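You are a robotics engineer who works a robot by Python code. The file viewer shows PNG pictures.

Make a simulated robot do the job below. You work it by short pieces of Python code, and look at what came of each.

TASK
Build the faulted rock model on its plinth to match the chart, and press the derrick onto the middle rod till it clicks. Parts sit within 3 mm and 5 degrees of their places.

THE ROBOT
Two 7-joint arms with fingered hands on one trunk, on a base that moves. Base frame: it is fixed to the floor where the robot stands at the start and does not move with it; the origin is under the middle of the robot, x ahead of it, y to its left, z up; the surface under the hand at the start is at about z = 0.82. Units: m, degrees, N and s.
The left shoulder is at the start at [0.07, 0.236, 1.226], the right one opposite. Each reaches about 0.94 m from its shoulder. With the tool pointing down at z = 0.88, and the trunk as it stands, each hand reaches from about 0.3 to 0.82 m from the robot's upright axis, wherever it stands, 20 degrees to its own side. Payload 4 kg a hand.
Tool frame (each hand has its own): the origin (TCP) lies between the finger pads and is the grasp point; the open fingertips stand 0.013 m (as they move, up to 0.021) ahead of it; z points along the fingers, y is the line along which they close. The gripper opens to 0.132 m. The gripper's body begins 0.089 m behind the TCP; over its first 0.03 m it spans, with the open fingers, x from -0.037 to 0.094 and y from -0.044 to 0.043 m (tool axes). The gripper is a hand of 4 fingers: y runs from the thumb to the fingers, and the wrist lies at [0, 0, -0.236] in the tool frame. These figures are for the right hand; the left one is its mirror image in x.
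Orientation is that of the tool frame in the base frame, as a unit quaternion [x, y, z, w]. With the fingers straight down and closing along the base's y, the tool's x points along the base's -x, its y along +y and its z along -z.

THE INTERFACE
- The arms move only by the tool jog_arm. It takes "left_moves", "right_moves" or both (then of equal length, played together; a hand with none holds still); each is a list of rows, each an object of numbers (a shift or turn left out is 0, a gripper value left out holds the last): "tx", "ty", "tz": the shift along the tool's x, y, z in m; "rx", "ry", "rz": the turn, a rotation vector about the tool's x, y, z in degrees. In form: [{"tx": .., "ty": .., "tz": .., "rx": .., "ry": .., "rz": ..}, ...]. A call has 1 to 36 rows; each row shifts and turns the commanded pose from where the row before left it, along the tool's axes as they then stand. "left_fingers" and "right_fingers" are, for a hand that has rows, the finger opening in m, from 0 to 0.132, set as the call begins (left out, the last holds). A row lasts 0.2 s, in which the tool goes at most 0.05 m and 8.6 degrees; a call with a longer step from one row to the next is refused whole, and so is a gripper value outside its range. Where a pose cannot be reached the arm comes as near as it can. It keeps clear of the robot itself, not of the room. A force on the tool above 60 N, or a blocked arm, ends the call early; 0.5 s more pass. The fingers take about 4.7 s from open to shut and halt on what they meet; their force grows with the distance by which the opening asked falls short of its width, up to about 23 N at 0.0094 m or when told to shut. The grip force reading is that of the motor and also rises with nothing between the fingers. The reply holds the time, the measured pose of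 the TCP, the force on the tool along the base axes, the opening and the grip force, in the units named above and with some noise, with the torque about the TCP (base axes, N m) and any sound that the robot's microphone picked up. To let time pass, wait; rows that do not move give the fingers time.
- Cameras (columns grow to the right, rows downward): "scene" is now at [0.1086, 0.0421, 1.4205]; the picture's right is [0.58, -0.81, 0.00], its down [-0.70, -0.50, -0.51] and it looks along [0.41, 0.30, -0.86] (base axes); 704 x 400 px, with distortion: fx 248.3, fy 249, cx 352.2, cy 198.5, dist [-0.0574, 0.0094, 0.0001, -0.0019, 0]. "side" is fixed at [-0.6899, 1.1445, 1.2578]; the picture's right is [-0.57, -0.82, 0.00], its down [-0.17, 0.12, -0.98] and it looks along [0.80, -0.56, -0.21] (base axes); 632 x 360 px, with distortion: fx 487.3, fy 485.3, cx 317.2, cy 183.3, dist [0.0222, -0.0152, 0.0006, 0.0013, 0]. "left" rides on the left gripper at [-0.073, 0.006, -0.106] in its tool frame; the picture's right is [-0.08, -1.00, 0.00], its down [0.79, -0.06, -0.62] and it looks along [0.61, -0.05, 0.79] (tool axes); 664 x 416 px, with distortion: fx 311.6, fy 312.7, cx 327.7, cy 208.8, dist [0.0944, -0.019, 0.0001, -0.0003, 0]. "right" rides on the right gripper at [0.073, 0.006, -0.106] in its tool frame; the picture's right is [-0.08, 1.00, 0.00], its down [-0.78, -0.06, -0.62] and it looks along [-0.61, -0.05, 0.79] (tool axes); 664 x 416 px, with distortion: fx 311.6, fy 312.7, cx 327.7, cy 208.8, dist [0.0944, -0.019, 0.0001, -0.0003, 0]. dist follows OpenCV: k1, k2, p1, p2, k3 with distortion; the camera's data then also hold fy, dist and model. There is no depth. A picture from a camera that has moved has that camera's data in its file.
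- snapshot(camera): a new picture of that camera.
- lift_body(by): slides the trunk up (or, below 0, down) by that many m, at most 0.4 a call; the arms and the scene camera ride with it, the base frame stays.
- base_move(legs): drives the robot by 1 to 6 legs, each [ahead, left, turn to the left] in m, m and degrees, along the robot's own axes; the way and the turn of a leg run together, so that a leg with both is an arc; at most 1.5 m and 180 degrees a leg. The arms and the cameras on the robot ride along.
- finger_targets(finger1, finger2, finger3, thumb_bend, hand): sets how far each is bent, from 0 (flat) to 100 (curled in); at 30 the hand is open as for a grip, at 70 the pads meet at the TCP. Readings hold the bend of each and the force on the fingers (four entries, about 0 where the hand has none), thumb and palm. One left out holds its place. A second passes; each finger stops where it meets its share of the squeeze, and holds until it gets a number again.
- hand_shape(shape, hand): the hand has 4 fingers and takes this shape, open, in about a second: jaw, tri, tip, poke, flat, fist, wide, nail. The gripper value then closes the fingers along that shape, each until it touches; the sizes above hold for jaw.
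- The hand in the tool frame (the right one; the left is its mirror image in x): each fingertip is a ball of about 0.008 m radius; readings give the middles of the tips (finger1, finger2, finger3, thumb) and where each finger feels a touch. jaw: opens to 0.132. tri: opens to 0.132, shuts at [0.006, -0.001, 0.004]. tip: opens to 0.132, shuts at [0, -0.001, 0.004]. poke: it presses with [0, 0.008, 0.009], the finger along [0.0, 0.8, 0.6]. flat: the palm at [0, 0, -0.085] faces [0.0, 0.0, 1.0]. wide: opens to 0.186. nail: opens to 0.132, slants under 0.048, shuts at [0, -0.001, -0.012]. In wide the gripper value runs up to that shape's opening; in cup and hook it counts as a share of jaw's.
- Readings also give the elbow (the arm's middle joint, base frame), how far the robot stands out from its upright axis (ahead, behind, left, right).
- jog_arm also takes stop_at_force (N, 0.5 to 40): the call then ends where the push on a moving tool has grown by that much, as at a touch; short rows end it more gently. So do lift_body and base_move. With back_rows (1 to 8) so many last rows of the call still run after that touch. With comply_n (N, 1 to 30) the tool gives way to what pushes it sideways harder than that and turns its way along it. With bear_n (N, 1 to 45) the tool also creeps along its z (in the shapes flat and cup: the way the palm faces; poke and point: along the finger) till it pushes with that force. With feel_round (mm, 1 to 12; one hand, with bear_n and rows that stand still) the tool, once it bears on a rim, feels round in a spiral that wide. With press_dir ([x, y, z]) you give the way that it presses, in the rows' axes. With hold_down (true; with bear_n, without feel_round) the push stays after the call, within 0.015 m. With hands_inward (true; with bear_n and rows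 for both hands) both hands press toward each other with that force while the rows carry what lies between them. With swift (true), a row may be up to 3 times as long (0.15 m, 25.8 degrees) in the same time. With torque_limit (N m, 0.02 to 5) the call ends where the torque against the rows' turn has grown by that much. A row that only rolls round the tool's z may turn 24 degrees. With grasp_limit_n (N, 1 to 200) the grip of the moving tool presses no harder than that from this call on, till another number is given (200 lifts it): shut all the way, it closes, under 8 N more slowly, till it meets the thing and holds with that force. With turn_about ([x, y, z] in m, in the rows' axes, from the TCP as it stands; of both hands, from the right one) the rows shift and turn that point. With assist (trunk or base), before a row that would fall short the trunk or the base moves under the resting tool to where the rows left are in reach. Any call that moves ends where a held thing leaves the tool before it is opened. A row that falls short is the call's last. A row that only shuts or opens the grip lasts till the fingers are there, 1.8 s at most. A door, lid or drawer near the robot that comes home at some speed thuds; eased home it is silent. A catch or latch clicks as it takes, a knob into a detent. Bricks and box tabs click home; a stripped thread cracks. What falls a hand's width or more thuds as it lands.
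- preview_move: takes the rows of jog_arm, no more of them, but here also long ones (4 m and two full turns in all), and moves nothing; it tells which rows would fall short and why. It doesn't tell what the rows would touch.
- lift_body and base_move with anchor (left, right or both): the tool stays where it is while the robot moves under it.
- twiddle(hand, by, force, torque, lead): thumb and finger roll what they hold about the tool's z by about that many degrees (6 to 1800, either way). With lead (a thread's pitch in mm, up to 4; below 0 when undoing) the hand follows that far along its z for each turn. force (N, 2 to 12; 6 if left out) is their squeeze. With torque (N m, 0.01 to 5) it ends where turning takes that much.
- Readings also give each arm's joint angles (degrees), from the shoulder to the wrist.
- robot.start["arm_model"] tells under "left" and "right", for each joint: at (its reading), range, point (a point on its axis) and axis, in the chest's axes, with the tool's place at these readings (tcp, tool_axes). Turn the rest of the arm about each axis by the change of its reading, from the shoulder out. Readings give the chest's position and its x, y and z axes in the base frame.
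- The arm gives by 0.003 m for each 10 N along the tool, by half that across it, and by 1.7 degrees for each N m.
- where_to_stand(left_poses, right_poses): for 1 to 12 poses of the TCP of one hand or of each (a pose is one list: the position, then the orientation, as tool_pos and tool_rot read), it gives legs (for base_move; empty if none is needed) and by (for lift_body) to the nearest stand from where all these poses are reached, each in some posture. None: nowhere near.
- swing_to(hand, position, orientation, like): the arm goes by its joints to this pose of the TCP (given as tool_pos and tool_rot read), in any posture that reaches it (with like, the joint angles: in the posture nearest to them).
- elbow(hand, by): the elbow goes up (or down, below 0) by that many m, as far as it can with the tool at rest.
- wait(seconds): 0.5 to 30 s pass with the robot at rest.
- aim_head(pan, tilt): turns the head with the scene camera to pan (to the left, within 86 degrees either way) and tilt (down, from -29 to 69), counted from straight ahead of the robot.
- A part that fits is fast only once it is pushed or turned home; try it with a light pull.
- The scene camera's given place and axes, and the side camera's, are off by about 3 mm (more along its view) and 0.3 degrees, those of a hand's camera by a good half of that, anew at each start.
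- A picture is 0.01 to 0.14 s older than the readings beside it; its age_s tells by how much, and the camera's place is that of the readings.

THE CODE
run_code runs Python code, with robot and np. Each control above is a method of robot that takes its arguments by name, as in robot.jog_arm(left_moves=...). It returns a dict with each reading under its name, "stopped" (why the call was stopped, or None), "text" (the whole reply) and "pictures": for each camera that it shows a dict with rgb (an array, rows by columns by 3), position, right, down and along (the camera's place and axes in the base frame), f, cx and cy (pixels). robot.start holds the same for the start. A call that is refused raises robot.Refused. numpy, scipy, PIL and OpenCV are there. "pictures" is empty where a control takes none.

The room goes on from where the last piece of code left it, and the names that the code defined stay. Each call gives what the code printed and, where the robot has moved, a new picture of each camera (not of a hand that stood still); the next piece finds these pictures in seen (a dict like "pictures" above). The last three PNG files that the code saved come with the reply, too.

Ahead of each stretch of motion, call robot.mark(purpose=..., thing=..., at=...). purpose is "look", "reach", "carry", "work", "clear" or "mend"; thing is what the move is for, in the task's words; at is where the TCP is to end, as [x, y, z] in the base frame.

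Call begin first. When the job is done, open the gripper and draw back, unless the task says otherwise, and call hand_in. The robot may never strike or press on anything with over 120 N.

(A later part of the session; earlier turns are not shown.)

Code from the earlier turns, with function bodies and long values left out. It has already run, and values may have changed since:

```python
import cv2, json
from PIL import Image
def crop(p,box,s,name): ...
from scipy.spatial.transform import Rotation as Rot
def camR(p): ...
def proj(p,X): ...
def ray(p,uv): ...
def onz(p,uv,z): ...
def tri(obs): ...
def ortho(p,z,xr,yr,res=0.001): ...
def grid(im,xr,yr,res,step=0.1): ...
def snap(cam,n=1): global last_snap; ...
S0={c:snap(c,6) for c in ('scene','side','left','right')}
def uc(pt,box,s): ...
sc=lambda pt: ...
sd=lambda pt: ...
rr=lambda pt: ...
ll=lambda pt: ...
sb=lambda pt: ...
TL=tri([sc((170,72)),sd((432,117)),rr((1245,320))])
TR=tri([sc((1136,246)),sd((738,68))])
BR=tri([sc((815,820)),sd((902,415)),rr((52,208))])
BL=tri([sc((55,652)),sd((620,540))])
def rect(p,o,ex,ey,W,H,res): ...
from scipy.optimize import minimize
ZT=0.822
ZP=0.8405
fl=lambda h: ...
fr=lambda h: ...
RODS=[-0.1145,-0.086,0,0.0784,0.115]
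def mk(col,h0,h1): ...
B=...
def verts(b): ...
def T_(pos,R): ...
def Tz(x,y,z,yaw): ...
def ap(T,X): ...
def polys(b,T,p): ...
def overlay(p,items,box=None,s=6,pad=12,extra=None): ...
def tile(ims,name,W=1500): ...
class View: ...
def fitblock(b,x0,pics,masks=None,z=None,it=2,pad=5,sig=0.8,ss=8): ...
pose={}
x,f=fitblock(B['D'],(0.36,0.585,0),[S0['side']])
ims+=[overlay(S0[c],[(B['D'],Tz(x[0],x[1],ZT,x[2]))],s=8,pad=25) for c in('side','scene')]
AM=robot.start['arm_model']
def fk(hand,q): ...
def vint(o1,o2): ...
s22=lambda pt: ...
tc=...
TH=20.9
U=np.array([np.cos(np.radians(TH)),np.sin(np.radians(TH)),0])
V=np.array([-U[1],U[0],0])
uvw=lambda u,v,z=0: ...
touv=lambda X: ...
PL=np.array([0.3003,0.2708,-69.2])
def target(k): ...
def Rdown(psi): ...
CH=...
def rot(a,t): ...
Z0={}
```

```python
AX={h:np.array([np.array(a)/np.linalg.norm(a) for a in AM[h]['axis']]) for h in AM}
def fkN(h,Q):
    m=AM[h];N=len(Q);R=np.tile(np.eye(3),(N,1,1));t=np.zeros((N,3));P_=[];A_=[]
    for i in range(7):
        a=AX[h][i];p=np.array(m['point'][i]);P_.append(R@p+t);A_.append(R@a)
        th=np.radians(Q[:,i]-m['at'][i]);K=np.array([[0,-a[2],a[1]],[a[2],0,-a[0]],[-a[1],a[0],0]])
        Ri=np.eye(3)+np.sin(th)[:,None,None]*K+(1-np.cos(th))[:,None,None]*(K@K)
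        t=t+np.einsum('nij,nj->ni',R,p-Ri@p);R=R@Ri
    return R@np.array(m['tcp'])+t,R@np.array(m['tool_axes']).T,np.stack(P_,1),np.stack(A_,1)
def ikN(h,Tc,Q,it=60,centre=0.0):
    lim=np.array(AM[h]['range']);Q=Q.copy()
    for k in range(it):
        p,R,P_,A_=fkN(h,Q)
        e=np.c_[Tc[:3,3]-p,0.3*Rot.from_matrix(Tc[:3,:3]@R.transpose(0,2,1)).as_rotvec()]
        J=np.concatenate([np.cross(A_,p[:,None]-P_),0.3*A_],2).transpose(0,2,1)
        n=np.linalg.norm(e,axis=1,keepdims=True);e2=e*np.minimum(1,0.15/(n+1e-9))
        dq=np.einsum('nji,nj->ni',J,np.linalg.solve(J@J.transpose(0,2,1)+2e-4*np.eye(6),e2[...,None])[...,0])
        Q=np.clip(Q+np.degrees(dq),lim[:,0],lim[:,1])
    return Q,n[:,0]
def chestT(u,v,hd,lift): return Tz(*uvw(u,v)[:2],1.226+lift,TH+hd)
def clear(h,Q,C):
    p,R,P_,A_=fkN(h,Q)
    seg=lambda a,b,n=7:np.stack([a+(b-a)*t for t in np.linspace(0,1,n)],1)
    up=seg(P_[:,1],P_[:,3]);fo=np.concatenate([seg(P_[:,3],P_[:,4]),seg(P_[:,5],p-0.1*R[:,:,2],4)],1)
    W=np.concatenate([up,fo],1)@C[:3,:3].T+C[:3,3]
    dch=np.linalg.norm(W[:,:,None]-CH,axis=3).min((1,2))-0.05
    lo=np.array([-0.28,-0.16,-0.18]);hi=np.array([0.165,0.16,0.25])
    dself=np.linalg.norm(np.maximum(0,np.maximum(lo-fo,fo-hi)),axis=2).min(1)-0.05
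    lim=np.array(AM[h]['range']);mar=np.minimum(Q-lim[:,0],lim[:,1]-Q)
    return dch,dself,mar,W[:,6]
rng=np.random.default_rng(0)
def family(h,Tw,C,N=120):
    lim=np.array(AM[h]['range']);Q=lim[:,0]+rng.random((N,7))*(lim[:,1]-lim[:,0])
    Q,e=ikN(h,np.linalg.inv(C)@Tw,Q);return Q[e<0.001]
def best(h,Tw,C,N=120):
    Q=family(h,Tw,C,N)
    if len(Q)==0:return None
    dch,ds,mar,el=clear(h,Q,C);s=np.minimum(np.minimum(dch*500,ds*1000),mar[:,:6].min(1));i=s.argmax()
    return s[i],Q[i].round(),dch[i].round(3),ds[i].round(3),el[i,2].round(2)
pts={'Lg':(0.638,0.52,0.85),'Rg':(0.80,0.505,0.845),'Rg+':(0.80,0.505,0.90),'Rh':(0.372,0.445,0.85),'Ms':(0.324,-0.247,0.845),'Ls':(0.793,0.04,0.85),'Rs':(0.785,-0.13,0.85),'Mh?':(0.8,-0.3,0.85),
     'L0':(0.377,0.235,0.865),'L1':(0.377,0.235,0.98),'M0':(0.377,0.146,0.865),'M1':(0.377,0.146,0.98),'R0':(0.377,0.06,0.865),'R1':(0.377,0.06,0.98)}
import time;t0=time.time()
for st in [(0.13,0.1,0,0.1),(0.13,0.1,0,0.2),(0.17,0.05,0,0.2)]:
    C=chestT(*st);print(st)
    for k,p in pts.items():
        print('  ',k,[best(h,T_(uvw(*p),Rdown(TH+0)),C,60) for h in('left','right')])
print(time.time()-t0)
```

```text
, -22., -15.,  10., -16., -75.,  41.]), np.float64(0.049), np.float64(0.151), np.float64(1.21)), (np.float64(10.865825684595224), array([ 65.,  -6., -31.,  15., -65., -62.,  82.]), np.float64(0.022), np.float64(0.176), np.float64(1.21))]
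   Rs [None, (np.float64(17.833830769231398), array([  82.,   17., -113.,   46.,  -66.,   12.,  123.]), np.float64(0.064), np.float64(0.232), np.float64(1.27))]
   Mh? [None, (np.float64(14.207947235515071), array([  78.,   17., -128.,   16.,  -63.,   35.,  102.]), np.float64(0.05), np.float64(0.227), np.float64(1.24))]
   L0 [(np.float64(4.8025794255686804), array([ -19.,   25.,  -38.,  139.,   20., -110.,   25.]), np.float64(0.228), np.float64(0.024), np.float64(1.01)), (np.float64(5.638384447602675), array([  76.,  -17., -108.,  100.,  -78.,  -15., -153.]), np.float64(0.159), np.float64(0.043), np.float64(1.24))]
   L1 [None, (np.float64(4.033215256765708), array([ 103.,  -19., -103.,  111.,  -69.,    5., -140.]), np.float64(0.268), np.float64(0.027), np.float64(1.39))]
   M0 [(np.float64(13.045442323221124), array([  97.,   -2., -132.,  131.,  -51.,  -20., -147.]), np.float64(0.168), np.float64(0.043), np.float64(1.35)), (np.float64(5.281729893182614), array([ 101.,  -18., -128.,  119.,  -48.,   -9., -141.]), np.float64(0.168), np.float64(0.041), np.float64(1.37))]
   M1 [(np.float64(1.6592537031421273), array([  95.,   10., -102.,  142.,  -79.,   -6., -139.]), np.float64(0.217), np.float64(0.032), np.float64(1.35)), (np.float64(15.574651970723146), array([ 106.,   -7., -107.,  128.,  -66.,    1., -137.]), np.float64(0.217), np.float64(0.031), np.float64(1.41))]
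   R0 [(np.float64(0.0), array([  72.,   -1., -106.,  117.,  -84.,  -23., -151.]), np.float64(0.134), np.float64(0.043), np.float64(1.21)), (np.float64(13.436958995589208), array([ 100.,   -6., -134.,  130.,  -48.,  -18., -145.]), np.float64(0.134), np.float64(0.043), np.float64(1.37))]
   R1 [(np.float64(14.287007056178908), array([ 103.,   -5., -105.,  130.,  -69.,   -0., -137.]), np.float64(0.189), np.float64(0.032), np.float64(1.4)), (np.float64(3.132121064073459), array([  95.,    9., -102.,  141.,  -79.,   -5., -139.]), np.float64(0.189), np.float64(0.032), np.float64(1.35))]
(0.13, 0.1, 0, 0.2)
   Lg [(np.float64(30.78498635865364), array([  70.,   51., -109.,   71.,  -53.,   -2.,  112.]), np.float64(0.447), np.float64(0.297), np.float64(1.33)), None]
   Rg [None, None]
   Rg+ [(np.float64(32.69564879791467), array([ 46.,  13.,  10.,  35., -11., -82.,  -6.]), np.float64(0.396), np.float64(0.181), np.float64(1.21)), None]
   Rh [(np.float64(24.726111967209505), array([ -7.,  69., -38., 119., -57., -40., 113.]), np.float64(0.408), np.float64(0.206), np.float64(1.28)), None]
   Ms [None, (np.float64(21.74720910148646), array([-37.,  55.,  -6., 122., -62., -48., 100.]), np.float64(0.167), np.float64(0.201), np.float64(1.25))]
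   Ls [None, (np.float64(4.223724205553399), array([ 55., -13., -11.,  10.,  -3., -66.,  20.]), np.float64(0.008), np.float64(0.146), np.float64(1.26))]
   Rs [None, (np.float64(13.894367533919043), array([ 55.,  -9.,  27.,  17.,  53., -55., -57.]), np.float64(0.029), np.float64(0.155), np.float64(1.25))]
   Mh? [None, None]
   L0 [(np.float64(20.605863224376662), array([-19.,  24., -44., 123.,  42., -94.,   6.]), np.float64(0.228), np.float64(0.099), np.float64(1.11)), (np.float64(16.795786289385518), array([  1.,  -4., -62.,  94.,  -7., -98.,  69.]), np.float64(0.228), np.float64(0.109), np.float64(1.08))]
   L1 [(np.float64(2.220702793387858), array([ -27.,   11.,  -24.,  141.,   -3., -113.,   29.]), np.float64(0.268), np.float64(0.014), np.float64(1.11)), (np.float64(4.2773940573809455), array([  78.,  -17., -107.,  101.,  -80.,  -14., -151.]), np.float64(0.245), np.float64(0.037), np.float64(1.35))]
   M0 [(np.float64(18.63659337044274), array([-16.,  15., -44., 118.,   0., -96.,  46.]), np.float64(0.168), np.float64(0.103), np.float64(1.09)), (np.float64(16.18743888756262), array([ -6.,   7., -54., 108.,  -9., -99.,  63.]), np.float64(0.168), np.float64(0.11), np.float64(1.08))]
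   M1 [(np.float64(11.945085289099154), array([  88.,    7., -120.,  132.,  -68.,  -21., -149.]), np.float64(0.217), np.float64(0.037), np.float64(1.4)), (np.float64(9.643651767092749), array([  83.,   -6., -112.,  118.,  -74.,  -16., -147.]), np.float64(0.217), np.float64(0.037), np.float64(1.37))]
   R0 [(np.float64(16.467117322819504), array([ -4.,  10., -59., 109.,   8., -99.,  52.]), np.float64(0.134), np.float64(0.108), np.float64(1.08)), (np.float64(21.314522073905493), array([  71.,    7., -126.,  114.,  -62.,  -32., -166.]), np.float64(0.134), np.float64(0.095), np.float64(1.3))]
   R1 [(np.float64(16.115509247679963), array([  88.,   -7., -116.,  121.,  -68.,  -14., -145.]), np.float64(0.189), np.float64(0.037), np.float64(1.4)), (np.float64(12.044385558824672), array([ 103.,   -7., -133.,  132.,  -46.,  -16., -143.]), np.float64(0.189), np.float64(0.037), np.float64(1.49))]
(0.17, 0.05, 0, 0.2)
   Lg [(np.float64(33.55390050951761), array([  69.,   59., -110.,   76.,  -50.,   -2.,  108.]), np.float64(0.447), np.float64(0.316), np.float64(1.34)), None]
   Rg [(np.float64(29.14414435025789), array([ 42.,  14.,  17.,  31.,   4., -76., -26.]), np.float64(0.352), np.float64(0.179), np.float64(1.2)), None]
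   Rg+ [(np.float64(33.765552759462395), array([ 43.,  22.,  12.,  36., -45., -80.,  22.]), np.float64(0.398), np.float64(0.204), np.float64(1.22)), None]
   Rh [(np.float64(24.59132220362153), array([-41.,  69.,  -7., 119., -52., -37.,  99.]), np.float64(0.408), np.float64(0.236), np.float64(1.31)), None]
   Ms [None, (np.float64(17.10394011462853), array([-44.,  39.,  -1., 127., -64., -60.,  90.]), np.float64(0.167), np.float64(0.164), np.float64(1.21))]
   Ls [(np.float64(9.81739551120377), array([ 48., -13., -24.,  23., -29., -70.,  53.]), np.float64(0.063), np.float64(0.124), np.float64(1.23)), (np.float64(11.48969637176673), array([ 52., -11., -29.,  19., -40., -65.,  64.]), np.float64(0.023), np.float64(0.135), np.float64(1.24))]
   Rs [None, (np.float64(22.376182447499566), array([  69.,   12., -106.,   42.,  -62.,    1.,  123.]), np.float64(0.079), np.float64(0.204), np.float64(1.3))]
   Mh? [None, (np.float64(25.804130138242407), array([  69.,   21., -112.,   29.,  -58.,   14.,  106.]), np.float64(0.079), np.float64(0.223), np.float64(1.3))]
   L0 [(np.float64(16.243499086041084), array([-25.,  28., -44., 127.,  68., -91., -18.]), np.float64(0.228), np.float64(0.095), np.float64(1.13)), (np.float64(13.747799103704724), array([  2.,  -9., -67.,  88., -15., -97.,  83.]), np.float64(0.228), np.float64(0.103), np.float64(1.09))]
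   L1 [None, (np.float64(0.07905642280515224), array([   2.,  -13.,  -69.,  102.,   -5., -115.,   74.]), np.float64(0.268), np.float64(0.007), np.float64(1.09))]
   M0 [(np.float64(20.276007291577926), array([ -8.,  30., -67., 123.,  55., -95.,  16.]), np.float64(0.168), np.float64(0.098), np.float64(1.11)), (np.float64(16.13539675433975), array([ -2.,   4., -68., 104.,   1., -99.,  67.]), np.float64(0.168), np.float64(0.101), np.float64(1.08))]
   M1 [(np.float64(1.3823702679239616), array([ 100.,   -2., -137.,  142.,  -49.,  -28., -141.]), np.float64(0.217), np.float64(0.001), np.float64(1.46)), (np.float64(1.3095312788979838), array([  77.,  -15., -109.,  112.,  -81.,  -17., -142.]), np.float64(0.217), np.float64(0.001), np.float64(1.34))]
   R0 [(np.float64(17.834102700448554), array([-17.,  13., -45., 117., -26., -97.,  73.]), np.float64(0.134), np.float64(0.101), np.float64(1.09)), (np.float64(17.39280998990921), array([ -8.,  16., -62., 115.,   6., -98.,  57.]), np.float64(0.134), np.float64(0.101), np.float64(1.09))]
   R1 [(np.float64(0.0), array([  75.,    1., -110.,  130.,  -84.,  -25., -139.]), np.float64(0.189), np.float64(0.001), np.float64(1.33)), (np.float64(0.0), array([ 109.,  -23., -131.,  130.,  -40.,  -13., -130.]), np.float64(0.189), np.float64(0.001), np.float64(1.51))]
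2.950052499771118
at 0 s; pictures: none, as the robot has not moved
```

```python
seeds=np.array([[70,51,-109,71,-53,-2,0],[97,-2,-132,131,-51,-20,0],[100,10,-110,120,-65,0,0],[80,17,-113,46,-66,12,0],[90,30,-130,80,-45,10,0],[110,30,-135,100,-45,10,0],[60,30,-90,80,-70,-20,0],[75,10,-110,100,-65,-20,0],[100,60,-135,100,-45,10,0],[20,70,-60,110,-55,-20,0],[95,15,-140,50,-50,35,0],[115,5,-135,100,-50,15,0]],float)
def bestup(h,Tw,C):
    Q,e=ikN(h,np.linalg.inv(C)@Tw,seeds,it=25);Q=Q[(e<0.001)&(Q[:,4]<-20)&(Q[:,5]>-50)]
    if len(Q)==0:return (-20-e.min()*300,None)
    dch,ds,mar,el=clear(h,Q,C);s=np.minimum(np.minimum(dch*350,ds*400),mar[:,:6].min(1));i=s.argmax()
    return round(float(s[i]),1),Q[i].round(),round(float(dch[i]),3),round(float(ds[i]),3),round(float(el[i,2]),2)
pts.update({'Lh':(0.65,0.26,0.85),'Mt':(0.526,0.286,0.85),'D':(0.545,0.42,0.85),'M2':(0.377,0.146,0.93),'Rh+':(0.372,0.445,0.93),'Ms+':(0.324,-0.247,0.93)})
ph1=[('left',k) for k in('Lg','Rg','L0','L1','R0','R1')]+[('right',k) for k in('Ms','Ms+','M0','M1')]
ph2=[('left',k) for k in('Lh','Rh','Rh+','Mt','D','L1','R1','M1')]+[('right',k) for k in('Ls','Rs','Mh?','L0','L1','R0','R1','M0','M1')]
def score(st,ph,v=False):
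    C=chestT(*st);r=[bestup(h,T_(uvw(*pts[k]),Rdown(TH+180)),C) for h,k in ph]
    if v:
        for a,b in zip(ph,r):print('  ',a,b)
    s=np.array([x[0] for x in r]);return s.min()+0.1*s.mean()
for ph,x0 in((ph1,(0.03,0.2,-21,0.03)),(ph2,(0.08,-0.08,25,0.05))):
    t0=time.time()
    r=minimize(lambda d:-score(np.array(x0)+d*[.04,.05,8,.05],ph),np.zeros(4),method='Nelder-Mead',options=dict(initial_simplex=np.r_[np.zeros((1,4)),np.eye(4)],maxfev=90))
    st=np.array(x0)+r.x*[.04,.05,8,.05];print(st,uvw(*st[:2]),score(st,ph,True),time.time()-t0)
```

```text
('left', 'Lg') (24.0, array([  85.,   70., -116.,   92.,  -60.,   -2.,  -33.]), 0.447, 0.338, 1.31)
   ('left', 'Rg') (24.3, array([  79.,   40., -122.,   31.,  -60.,   28.,  -53.]), 0.423, 0.279, 1.26)
   ('left', 'L0') (23.3, array([  92.,   22., -124.,  113.,  -58.,  -10.,   34.]), 0.228, 0.19, 1.33)
   ('left', 'L1') (20.6, array([ 108.,   24., -119.,  123.,  -63.,    3.,   41.]), 0.268, 0.178, 1.42)
   ('left', 'R0') (20.5, array([  89.,   -3., -119.,   77.,  -61.,    6.,   27.]), 0.134, 0.199, 1.31)
   ('left', 'R1') (22.0, array([ 106.,   -1., -119.,   88.,  -61.,   17.,   35.]), 0.189, 0.193, 1.41)
   ('right', 'Ms') (20.5, array([  87.,   26., -126.,   54.,  -56.,   19.,  -92.]), 0.167, 0.255, 1.29)
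   ('right', 'Ms+') (20.5, array([  97.,   30., -125.,   63.,  -63.,   19.,  -90.]), 0.208, 0.265, 1.35)
   ('right', 'M0') (23.6, array([  91.,    1., -121.,   90.,  -59.,    1.,  -36.]), 0.168, 0.206, 1.32)
   ('right', 'M1') (24.3, array([ 110.,    1., -121.,  101.,  -57.,   14.,  -28.]), 0.217, 0.191, 1.43)
[ -0.0043   0.3909 -35.9542   0.1035] [-0.1434  0.3637  0.    ] 22.736 9.080880880355835
   ('left', 'Lh') (12.0, array([  87.,  -11., -135.,   36.,  -58.,   33.,  -59.]), 0.162, 0.187, 1.26)
   ('left', 'Rh') (21.4, array([  93.,   51., -120.,  101.,  -63.,   -3.,  -67.]), 0.408, 0.285, 1.3)
   ('left', 'Rh+') (18.7, array([ 109.,   51., -128.,  108.,  -65.,    5.,  -62.]), 0.424, 0.277, 1.36)
   ('left', 'Mt') (24.0, array([  93.,   16., -121.,   82.,  -60.,    7.,  -49.]), 0.217, 0.233, 1.3)
   ('left', 'D') (22.2, array([  90.,   21., -121.,   63.,  -62.,   14.,  -70.]), 0.348, 0.243, 1.28)
   ('left', 'L1') (16.7, array([ 117.,   27., -123.,  127.,  -60.,    8.,  -21.]), 0.268, 0.169, 1.43)
   ('left', 'R1') (21.0, array([ 113.,    1., -110.,  123.,  -61.,    9.,    4.]), 0.189, 0.097, 1.42)
   ('left', 'M1') (16.7, array([ 115.,   14., -116.,  127.,  -60.,    8.,   -6.]), 0.217, 0.135, 1.43)
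   ('right', 'Ls') (19.2, array([  86.,   10., -125.,   34.,  -64.,   26.,  -32.]), 0.055, 0.22, 1.25)
   ('right', 'Rs') (21.5, array([  90.,   40., -120.,   65.,  -62.,   12.,  -35.]), 0.073, 0.286, 1.28)
   ('right', 'Mh?') (22.8, array([  91.,   55., -123.,   63.,  -61.,   15.,  -53.]), 0.074, 0.319, 1.28)
   ('right', 'L0') (12.0, array([  89.,  -11., -111.,   86.,  -69.,    0.,   34.]), 0.197, 0.183, 1.28)
   ('right', 'L1') (13.7, array([ 105.,   -9., -106.,   95.,  -70.,   14.,   40.]), 0.268, 0.166, 1.38)
   ('right', 'R0') (20.9, array([  96.,    9., -121.,  123.,  -61.,  -11.,   46.]), 0.134, 0.108, 1.32)
   ('right', 'R1') (12.0, array([ 109.,   13., -109.,  132.,  -67.,    5.,   53.]), 0.189, 0.101, 1.4)
   ('right', 'M0') (21.5, array([  95.,   -1., -118.,  108.,  -62.,   -3.,   43.]), 0.168, 0.145, 1.31)
   ('right', 'M1') (23.4, array([ 113.,    0., -113.,  116.,  -60.,   12.,   50.]), 0.217, 0.13, 1.42)
[ 0.0717 -0.0488 26.0504  0.0706] [ 0.0844 -0.02    0.    ] 13.880588235294118 15.277759313583374
at 0 s; pictures: none, as the robot has not moved
```

```python
for w in [(-0.04,0.21,0,0.0),(-0.03,0.22,0,0.07),(-0.02,0.2,0,0.07),(0.0,0.17,10,0.07)]:
    u,v=touv(w);print(w,score((u,v,w[2]-TH,w[3]),ph1,True))
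print(score((0.07,-0.05,26,0),ph2,True))
print('right front leg',touv(onz(S0['side'],uc((1040,480),(0,0),2.2),0.76)[0]),'right back leg foot',touv(onz(S0['side'],uc((774,760),(0,0),2.2),0.0)[0]))
```

```text
('left', 'Lg') (13.2, array([ 112.,   73., -130.,   96.,  -71.,    4.,  -48.]), 0.447, 0.344, 1.25)
   ('left', 'Rg') (16.7, array([  95.,   42., -130.,   42.,  -66.,   29.,  -64.]), 0.417, 0.288, 1.23)
   ('left', 'L0') (2.3, array([ 102.,   34., -115.,  142.,  -71.,   -8.,   35.]), 0.228, 0.093, 1.28)
   ('left', 'L1') (np.float64(-27.672288294471315), None)
   ('left', 'R0') (25.7, array([ 109.,    3., -118.,  116.,  -58.,    6.,   41.]), 0.134, 0.148, 1.33)
   ('left', 'R1') (24.0, array([ 125.,    7., -112.,  120.,  -58.,   22.,   44.]), 0.189, 0.129, 1.42)
   ('right', 'Ms') (17.9, array([ 109.,   59., -129.,  118.,  -66.,   -1.,  -55.]), 0.167, 0.261, 1.27)
   ('right', 'Ms+') (8.4, array([ 130.,   56., -139.,  123.,  -67.,   11.,  -51.]), 0.208, 0.244, 1.34)
   ('right', 'M0') (18.6, array([ 106.,   -4., -114.,  114.,  -61.,    6.,    5.]), 0.168, 0.118, 1.31)
   ('right', 'M1') (22.5, array([ 122.,   -0., -106.,  118.,  -61.,   22.,    8.]), 0.217, 0.1, 1.41)
(-0.04, 0.21, 0, 0.0) -26.456011177416027
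   ('left', 'Lg') (19.7, array([  92.,   73., -117.,   94.,  -64.,   -1.,  -48.]), 0.447, 0.343, 1.29)
   ('left', 'Rg') (22.5, array([  86.,   42., -124.,   41.,  -62.,   25.,  -63.]), 0.424, 0.286, 1.26)
   ('left', 'L0') (8.7, array([  92.,   29., -122.,  135.,  -66.,  -20.,   32.]), 0.228, 0.084, 1.29)
   ('left', 'L1') (np.float64(-24.472279178733757), None)
   ('left', 'R0') (23.5, array([  96.,    1., -119.,  110.,  -60.,   -4.,   38.]), 0.134, 0.146, 1.32)
   ('left', 'R1') (25.0, array([ 114.,    3., -114.,  118.,  -59.,   11.,   45.]), 0.189, 0.132, 1.43)
   ('right', 'Ms') (22.0, array([  94.,   60., -123.,  113.,  -62.,   -9.,  -61.]), 0.167, 0.262, 1.29)
   ('right', 'Ms+') (15.2, array([ 112.,   62., -128.,  120.,  -69.,   -1.,  -56.]), 0.208, 0.258, 1.35)
   ('right', 'M0') (19.1, array([  93.,   -3., -115.,  110.,  -65.,   -6.,    1.]), 0.168, 0.116, 1.3)
   ('right', 'M1') (21.4, array([ 112.,   -2., -109.,  119.,  -62.,   10.,    8.]), 0.217, 0.103, 1.42)
(-0.03, 0.22, 0, 0.07) -22.946001970521095
   ('left', 'Lg') (19.7, array([  92.,   76., -118.,   93.,  -64.,   -1.,  -52.]), 0.447, 0.349, 1.29)
   ('left', 'Rg') (22.1, array([  86.,   44., -125.,   40.,  -61.,   26.,  -65.]), 0.42, 0.29, 1.26)
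   ('left', 'L0') (6.5, array([  81.,   37., -110.,  137.,  -77.,  -23.,   30.]), 0.228, 0.074, 1.24)
   ('left', 'L1') (np.float64(-32.06695864527594), None)
   ('left', 'R0') (24.2, array([  99.,    2., -123.,  114.,  -56.,   -4.,   40.]), 0.134, 0.136, 1.34)
   ('left', 'R1') (21.4, array([ 114.,    6., -113.,  123.,  -60.,    9.,   45.]), 0.189, 0.124, 1.43)
   ('right', 'Ms') (21.5, array([  93.,   59., -122.,  116.,  -63.,  -11.,  -57.]), 0.167, 0.243, 1.29)
   ('right', 'Ms+') (15.4, array([ 111.,   60., -128.,  123.,  -69.,   -2.,  -51.]), 0.208, 0.241, 1.35)
   ('right', 'M0') (16.2, array([  92.,   -7., -115.,  108.,  -65.,   -5.,    3.]), 0.168, 0.106, 1.3)
   ('right', 'M1') (18.0, array([ 111.,   -5., -108.,  117.,  -63.,   11.,   10.]), 0.217, 0.093, 1.41)
(-0.02, 0.2, 0, 0.07) -30.7376282317287
   ('left', 'Lg') (22.0, array([  94.,   62., -122.,   86.,  -62.,    4.,  -54.]), 0.447, 0.328, 1.29)
   ('left', 'Rg') (3.9, array([  80.,   22., -143.,   17.,  -54.,   48.,  -64.]), 0.375, 0.24, 1.22)
   ('left', 'L0') (8.3, array([  93.,   29., -123.,  136.,  -65.,  -20.,   23.]), 0.228, 0.082, 1.3)
   ('left', 'L1') (np.float64(-25.467019481991382), None)
   ('left', 'R0') (21.1, array([  96.,   -2., -118.,  113.,  -61.,   -6.,   33.]), 0.134, 0.115, 1.32)
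   ('left', 'R1') (22.1, array([ 113.,    1., -111.,  122.,  -61.,    9.,   40.]), 0.189, 0.103, 1.42)
   ('right', 'Ms') (17.4, array([  87.,   73., -118.,  127.,  -66.,  -18.,  -51.]), 0.167, 0.207, 1.28)
   ('right', 'Ms+') (8.9, array([ 114.,   75., -129.,  135.,  -74.,   -7.,  -44.]), 0.208, 0.204, 1.32)
   ('right', 'M0') (17.8, array([  92.,   -3., -115.,  113.,  -66.,   -7.,   13.]), 0.168, 0.099, 1.3)
   ('right', 'M1') (21.1, array([ 112.,   -2., -109.,  122.,  -62.,    9.,   21.]), 0.217, 0.088, 1.42)
(0.0, 0.17, 10, 0.07) -24.295689676811296
   ('left', 'Lh') (15.4, array([  95.,   -8., -129.,   43.,  -64.,   32.,  -60.]), 0.162, 0.193, 1.24)
   ('left', 'Rh') (19.0, array([ 108.,   51., -128.,  107.,  -64.,    4.,  -63.]), 0.408, 0.278, 1.28)
   ('left', 'Rh+') (10.7, array([ 117.,   53., -124.,  110.,  -73.,   11.,  -62.]), 0.424, 0.27, 1.32)
   ('left', 'Mt') (21.1, array([ 102.,   17., -121.,   88.,  -63.,   12.,  -46.]), 0.217, 0.232, 1.28)
   ('left', 'D') (20.4, array([ 101.,   22., -127.,   70.,  -62.,   20.,  -66.]), 0.347, 0.242, 1.27)
   ('left', 'L1') (15.4, array([ 126.,   30., -119.,  129.,  -63.,   18.,  -20.]), 0.268, 0.153, 1.4)
   ('left', 'R1') (19.5, array([ 121.,    4., -104.,  125.,  -62.,   19.,    5.]), 0.189, 0.087, 1.4)
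   ('left', 'M1') (15.2, array([ 123.,   17., -111.,  129.,  -62.,   19.,   -6.]), 0.217, 0.123, 1.41)
   ('right', 'Ls') (16.9, array([  95.,   13., -127.,   44.,  -67.,   28.,  -29.]), 0.05, 0.229, 1.24)
   ('right', 'Rs') (18.4, array([ 101.,   41., -126.,   71.,  -66.,   17.,  -32.]), 0.064, 0.287, 1.26)
   ('right', 'Mh?') (16.9, array([ 104.,   57., -130.,   68.,  -67.,   17.,  -52.]), 0.063, 0.322, 1.26)
   ('right', 'L0') (12.6, array([ 100.,  -10., -109.,   92.,  -69.,    9.,   39.]), 0.194, 0.174, 1.27)
   ('right', 'L1') (14.6, array([ 116.,   -8., -104.,   96.,  -69.,   24.,   42.]), 0.268, 0.156, 1.37)
   ('right', 'R0') (15.1, array([ 103.,   12., -113.,  129.,  -66.,   -2.,   50.]), 0.134, 0.109, 1.3)
   ('right', 'R1') (10.5, array([ 118.,   16., -103.,  133.,  -68.,   17.,   54.]), 0.189, 0.089, 1.38)
   ('right', 'M0') (22.3, array([ 106.,   -1., -115.,  113.,  -61.,    6.,   48.]), 0.168, 0.139, 1.31)
   ('right', 'M1') (24.7, array([ 123.,    3., -109.,  117.,  -59.,   22.,   51.]), 0.217, 0.12, 1.41)
12.198235294117648
right front leg [ 0.2685 -0.4288] right back leg foot [ 0.8366 -0.545 ]
at 0 s; pictures: none, as the robot has not moved
```

```python
w=(-0.10,0.27,-5,0.07);u,v=touv(w);st1=(u,v,w[2]-TH,w[3]);print(score(st1,ph1,True))
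GS={'Lg':-0.091,'Ls':-0.092,'Lh':-0.094,'Rg':0.087,'Rs':0.087,'Rh':0.088,'Ms':0.002,'Mh':0.0,'Mt':-0.002,'D':0}
def graspT(k,Tb,flip,zt):
    # flip 0: thumb at the block's back (tool y toward the front)
    R=Tb[:3,:3]@Rdown(-90+180*flip)
    return T_(ap(Tb,[GS[k]-B[k]['s0'],0,zt])[0]+R[:,1]*0.001,R)
def Tpose(k): return Tz(pose[k][0],pose[k][1],ZT,pose[k][2])
C=chestT(*st1)
Tg=graspT('Lg',Tpose('Lg'),0,0.10);r=bestup('left',Tg,C);print(Tg,r)
q0=np.array(AM['left']['at'])
for t in np.linspace(0,1,11):
    T,p_=fk('left',q0+(r[1]-q0)*t);T=C@T;print(T[:3,3],T[:3,2],ap(C,p_[3])[0])
```

```text
('left', 'Lg') (19.8, array([  91.,   68., -117.,   89.,  -64.,    1.,  -43.]), 0.447, 0.338, 1.29)
   ('left', 'Rg') (12.7, array([  80.,   30., -134.,   17.,  -60.,   42.,  -62.]), 0.397, 0.255, 1.22)
   ('left', 'L0') (19.0, array([  98.,   25., -125.,  125.,  -59.,  -11.,   31.]), 0.228, 0.145, 1.32)
   ('left', 'L1') (10.4, array([ 106.,   31., -109.,  134.,  -73.,    3.,   37.]), 0.268, 0.141, 1.38)
   ('left', 'R0') (22.8, array([  96.,   -0., -119.,   95.,  -60.,    3.,   31.]), 0.134, 0.202, 1.32)
   ('left', 'R1') (24.2, array([ 113.,    2., -116.,  104.,  -60.,   16.,   37.]), 0.189, 0.182, 1.42)
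   ('right', 'Ms') (22.7, array([  93.,   49., -121.,   92.,  -61.,    1.,  -73.]), 0.167, 0.301, 1.29)
   ('right', 'Ms+') (18.7, array([ 109.,   49., -128.,   99.,  -65.,    9.,  -69.]), 0.208, 0.295, 1.36)
   ('right', 'M0') (21.1, array([  94.,    1., -117.,  102.,  -63.,   -1.,  -16.]), 0.168, 0.184, 1.31)
   ('right', 'M1') (24.0, array([ 113.,    2., -115.,  111.,  -60.,   14.,   -9.]), 0.217, 0.166, 1.42)
12.354000000000001
[[ 0.3146 -0.9492  0.      0.4119]
 [-0.9492 -0.3146  0.      0.7058]
 [ 0.      0.     -1.      0.922 ]
 [ 0.      0.      0.      1.    ]] (14.3, array([ 110.,   69., -129.,   95.,  -70.,    5.,  -41.]), 0.439, 0.336, 1.33)
[0.2433 0.7037 1.2544] [ 0.0042  0.0026 -1.    ] [-0.0561  0.7313  1.551 ]
[0.2448 0.738  1.2219] [ 0.0745 -0.1107 -0.9911] [-0.0755  0.7675  1.5072]
[0.2503 0.7582 1.1777] [ 0.1228 -0.2112 -0.9697] [-0.0822  0.7972  1.4592]
[0.2614 0.763  1.1272] [ 0.1454 -0.296  -0.9441] [-0.0759  0.8197  1.4113]
[0.2778 0.7538 1.0756] [ 0.1421 -0.3605 -0.9219] [-0.0573  0.835   1.3676]
[0.2974 0.7346 1.0276] [ 0.1164 -0.3986 -0.9097] [-0.0284  0.843   1.3315]
[0.3182 0.7114 0.9861] [ 0.0756 -0.4031 -0.912 ] [0.008  0.8443 1.306 ]
[0.339  0.6914 0.9527] [ 0.0306 -0.367  -0.9297] [0.0484 0.8396 1.2928]
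[0.3599 0.6817 0.9287] [-0.0055 -0.2854 -0.9584] [0.0894 0.8297 1.2927]
[0.3826 0.6881 0.9165] [-0.0204 -0.1574 -0.9873] [0.1274 0.8155 1.3054]
[0.4086 0.7138 0.9198] [-0.0061  0.0125 -0.9999] [0.1591 0.7979 1.3297]
at 0 s; pictures: none, as the robot has not moved
```

```python
state={}
def upd(r):
    for k,v in r.items():
        if k not in('pictures','text'):state[k]=v
    return r
upd(robot.start)
def toolT(h,r=None):
    r=r or state;return T_(r[h+'_tool_pos'],Rot.from_quat(r[h+'_tool_rot']).as_matrix())
def chestNow(): return T_(state['chest position'],np.array(state['chest axes']).T)
def brief(h,r=None):
    r=r or state
    print('t',r['time'],'stop',r['stopped'],'|',*[f"{k}={r[h+'_'+k]}" for k in('tool_pos','contact_force','ft_torque','finger_gap','finger forces','joint angles')],{k:v for k,v in r.items() if 'sound' in k or 'hear' in k})
Tg=graspT('Lg',Tpose('Lg'),0,0.11)
robot.mark(purpose='reach',thing='left granite block',at=Tg[:3,3].tolist())
r=upd(robot.lift_body(by=0.07));print(r['stopped'])
r=upd(robot.base_move(legs=[[-0.104,0.275,-6]]));print(r['text'])
```

```text
None
time: 4.1
left_tool_pos: [0.2736, 0.708, 1.2499]
left_tool_rot: [0.057, 0.998, -0.002, -0.001]
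left_contact_force: [-0.8, 0.5, 0.2]
left_ft_torque: [-0.04, -0.01, 0.03]
left_finger_gap: 0.1322
left_finger_force: 0.0
left_shape: jaw
left_bend: [30.0, 30.0, 30.0, 30.0]
left_finger forces: [0.1, 0.1, 0.0, 0.0, 0.1, 0.1]
left_fingertips: [[-0.0232, 0.0738, 0.0052], [-0.0008, 0.0739, 0.0049], [0.0233, 0.074, 0.0049], [0.0006, -0.0757, 0.0035]]
left_joint angles: [20.8, 138.9, -6.2, 121.0, -79.7, 48.7, -156.5]
left_elbow: [-0.0257, 0.7358, 1.5526]
right_tool_pos: [0.4721, 0.2569, 1.2721]
right_tool_rot: [0.056, 0.998, -0.001, 0.0]
right_contact_force: [-0.4, 0.1, -0.5]
right_ft_torque: [0.05, 0.03, 0.0]
right_finger_gap: 0.1321
right_finger_force: 0.1
right_shape: jaw
right_bend: [30.0, 30.0, 30.0, 30.0]
right_finger forces: [0.0, 0.0, 0.1, 0.0, 0.0, 0.0]
right_fingertips: [[0.0226, 0.074, 0.0056], [0.0002, 0.0748, 0.0047], [-0.0226, 0.0745, 0.0052], [-0.0001, -0.0755, 0.0036]]
right_joint angles: [137.8, -13.8, -127.7, 55.5, -83.8, 64.8, 55.9]
right_elbow: [0.2011, 0.1146, 1.5266]
trunk travel left (down, up): [-0.775, 0.165]
robot x, y, heading: [-0.0889, 0.2804, -6.7]
stands out: [0.613, 0.288, 0.551, 0.302]
chest position: [-0.0839, 0.2809, 1.2956]
chest axes: [[0.9935, -0.1134, -0.0023], [0.1134, 0.9935, -0.0026], [0.0026, 0.0023, 1.0]]
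head pan, tilt: [35.5, 59.2]
at 4 s; pictures: scene, right, left, side
```

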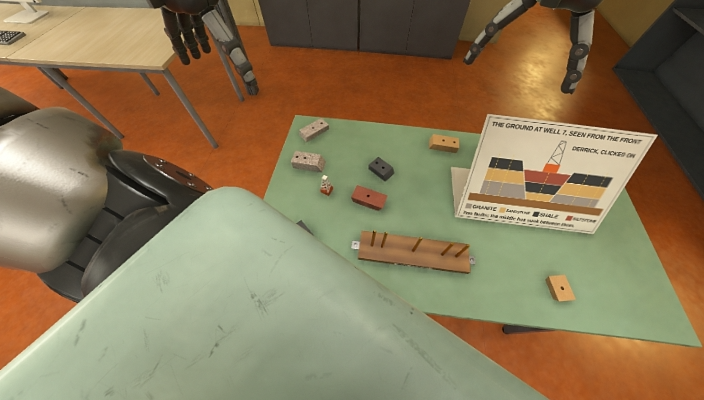

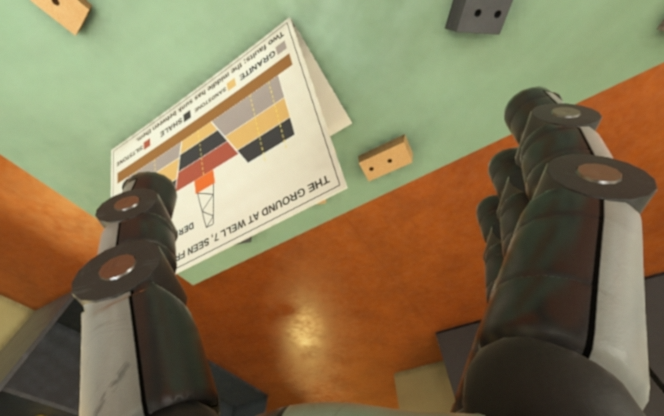

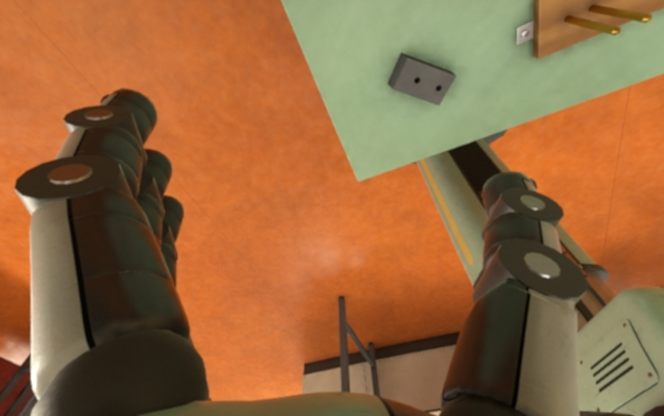

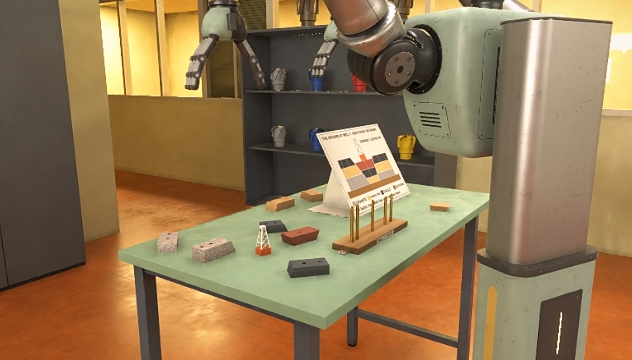

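```python
S1={c:snap(c,6) for c in ('scene','left','right')}
print('dark corner',touv(onz(S1['right'],(246,241),0.845)[0]),'sand corner',touv(onz(S1['right'],(324,202),0.85)[0]))
x,f=fitblock(B['Ls'],pose['Ls'],[S1['right']],it=3);print(x,f,fitblock(B['Ls'],x,[S1['scene']]));pose['Ls']=x
RH=[0.097,0.097,0.0905,0.085,0.085]
def rodlines(PL=None):
    PL=globals()['PL'] if PL is None else PL
    T=Tz(PL[0],PL[1],ZP,PL[2])
    return [ap(T,[[s,0,0],[s,0,h]]) for s,h in zip(RODS,RH)]+[ap(T,[[-.149,-.037,0],[.15,-.037,0],[.15,.037,0],[-.149,.037,0]])]
it=[(B[k],Tpose(k)) for k in pose]
Image.fromarray(overlay(S1['scene'],it,(280,105,600,320),4,extra=rodlines())).save('a.png')
Image.fromarray(overlay(S1['left'],it,(370,0,664,120),4,extra=rodlines())).save('b.png')
Image.fromarray(overlay(S1['right'],it,(200,0,530,260),4)).save('c.png')
print(fitblock(B['Rh'],pose['Rh'],[S1['left']]),pose['Rh'])
for k in('Lg','Rg','Lh','Mt','Ms'):print(k,fitblock(B[k],pose[k],[S1['scene']]),pose[k])
```

```text
dark corner [ 0.8046 -0.3256] sand corner [ 0.8011 -0.1073]
[  0.734    0.3083 108.3153] 296.34765232331296 (array([  0.7249,   0.3087, 106.8941]), np.float64(93.89624049481012))
(array([   0.1861,    0.5523, -110.8577]), np.float64(20.002045470618253)) [   0.1886    0.549  -110.8417]
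Lg (array([  0.4104,   0.7154, -71.9404]), np.float64(66.25041365697658)) [  0.4099   0.7149 -71.6636]
Rg (array([  0.5717,   0.7576, -20.7979]), np.float64(122.86900918410903)) [  0.5701   0.7576 -21.2347]
Lh (array([   0.515 ,    0.4759, -106.0733]), np.float64(25.111538069699634)) [   0.5143    0.4769 -105.4617]
Mt (array([   0.39  ,    0.4557, -263.726 ]), np.float64(22.311908338843352)) [   0.3895    0.4548 -263.7451]
Ms (array([ 0.3916, -0.1174, 32.2414]), np.float64(44.7118330001634)) [ 0.3912 -0.1153 32.132 ]
at 4 s; pictures: a.png, b.png, c.png
```

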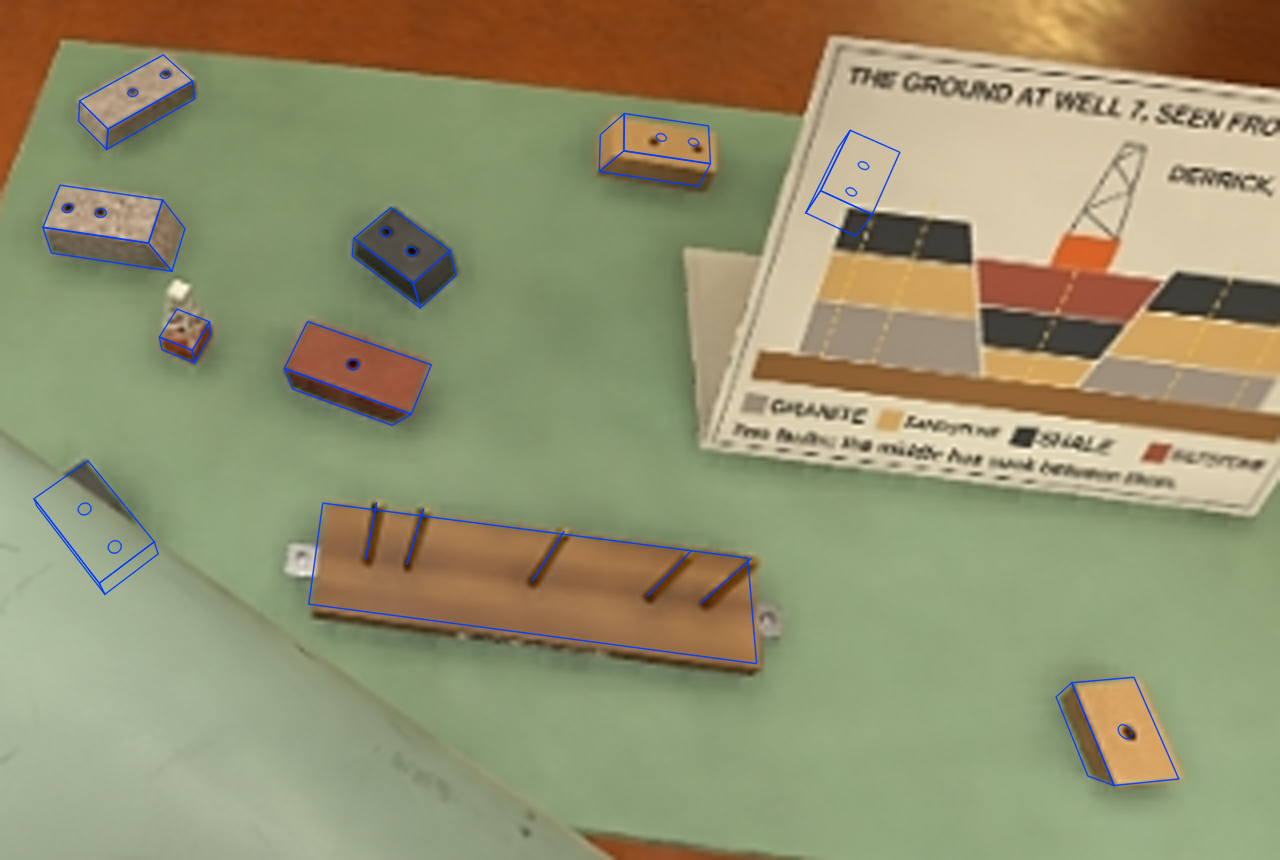

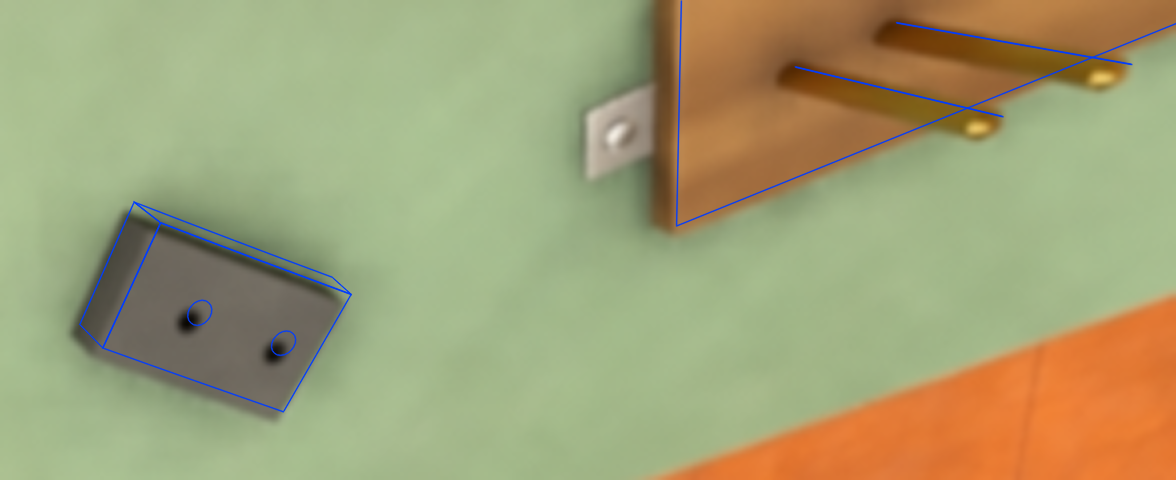

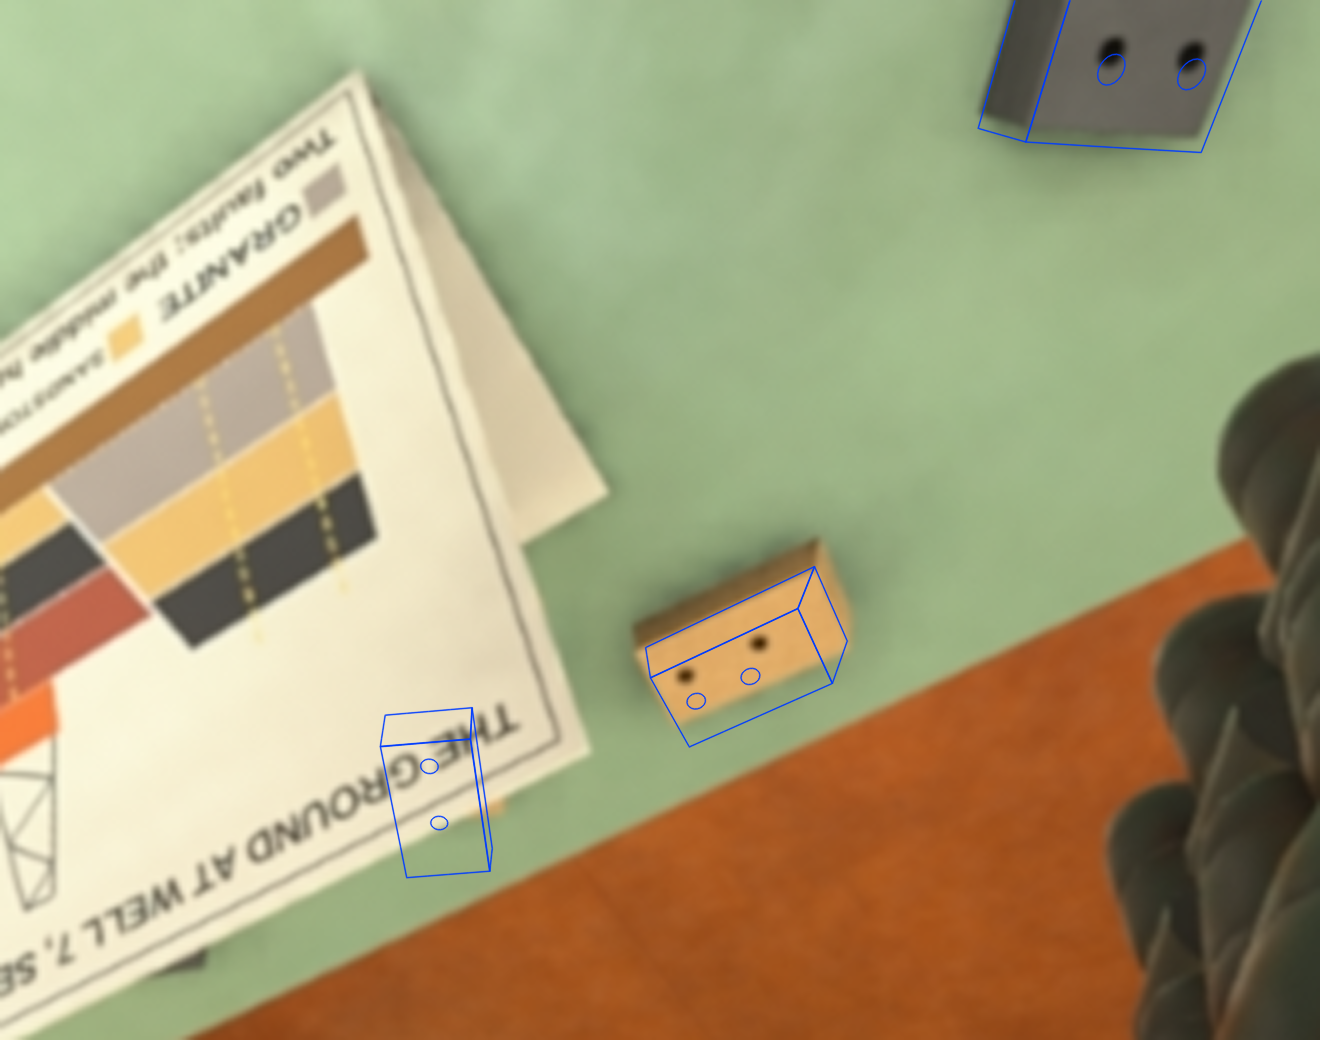

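```python
for i in range(3):
    p=robot.snapshot(camera='right')['pictures']['right'];print(p['position'],p['along'],p['right'],p['age_s'])
print(seen['right']['position'],seen['right']['along'])
print(fitblock(B['Rs'],(0.725,0.31,-72),[S1['right']]),fitblock(B['Rs'],(0.725,0.31,-72),[S1['scene']]))
pose['Rs']=fitblock(B['Rs'],(0.725,0.31,-72),[S1['scene']])[0]
pose['Ls']=np.array([0.755,0.163,-5])
def camT(p): return T_(p['position'],camR(p).T)
for h in('left','right'):
    print(np.linalg.inv(toolT(h))@camT(S1[h]));print(np.linalg.inv(toolT(h,robot.start))@camT(S0[h]))
```

```text
[0.4016 0.2688 1.379 ] [ 0.603  -0.1178 -0.7889] [ 0.1882  0.9821 -0.0028] 0.053
[0.4016 0.2688 1.379 ] [ 0.603  -0.1178 -0.7889] [ 0.1882  0.9821 -0.0028] 0.053
[0.4016 0.2688 1.379 ] [ 0.603  -0.1178 -0.7889] [ 0.1882  0.9821 -0.0028] 0.053
[0.4016 0.2688 1.379 ] [ 0.603  -0.1178 -0.7889]
(array([  0.7328,   0.3109, -72.3772]), np.float64(287.81820206577163)) (array([  0.7262,   0.3073, -72.0418]), np.float64(45.37286572554549))
[[-0.0778  0.7842  0.6157 -0.0726]
 [-0.997  -0.0618 -0.0472  0.0039]
 [ 0.001  -0.6175  0.7866 -0.1066]
 [ 0.      0.      0.      1.    ]]
[[-0.078   0.7856  0.6137 -0.0728]
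 [-0.997  -0.0615 -0.048   0.005 ]
 [ 0.     -0.6156  0.7881 -0.1058]
 [ 0.      0.      0.      1.    ]]
[[-0.0772 -0.7868 -0.6124  0.0714]
 [ 0.997  -0.0604 -0.048   0.0037]
 [ 0.0008 -0.6143  0.7891 -0.1069]
 [ 0.      0.      0.      1.    ]]
[[-0.0772 -0.7855 -0.614   0.0731]
 [ 0.997  -0.0609 -0.0474  0.0062]
 [-0.0002 -0.6159  0.7878 -0.1061]
 [ 0.      0.      0.      1.    ]]
at 4 s; pictures: none, as the robot has not moved
```

```python
Tg=graspT('Lg',Tpose('Lg'),0,0.11)
rb_=bestup('left',Tg,chestNow());print(rb_)
def quat(T): return Rot.from_matrix(T[:3,:3]).as_quat().tolist()
robot.mark(purpose='reach',thing='left granite block',at=Tg[:3,3].tolist())
r=upd(robot.swing_to(hand='left',position=Tg[:3,3].tolist(),orientation=quat(Tg),like=rb_[1].tolist()));brief('left');print(Tg[:3,3],quat(Tg),r['left_tool_rot'],r['chest position'])
```

```text
(10.6, array([ 113.,   74., -128.,  101.,  -73.,    3.,  -39.]), 0.44, 0.336, 1.33)
t 8.7 stop None | tool_pos=[0.4114, 0.706, 0.9323] contact_force=[-0.1, 0.1, -0.3] ft_torque=[-0.03, -0.03, -0.01] finger_gap=0.1322 finger forces=[0.0, 0.1, 0.0, 0.0, 0.0, 0.0] joint angles=[110.9, 75.2, -124.1, 102.3, -75.2, 2.0, -39.6] {}
[0.4119 0.7058 0.932 ] [0.8107389094562665, -0.585407909661002, 0.0, 0.0] [0.809, -0.587, 0.0, 0.001] [-0.0833, 0.2795, 1.2937]
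at 9 s; pictures: scene, left, side
```

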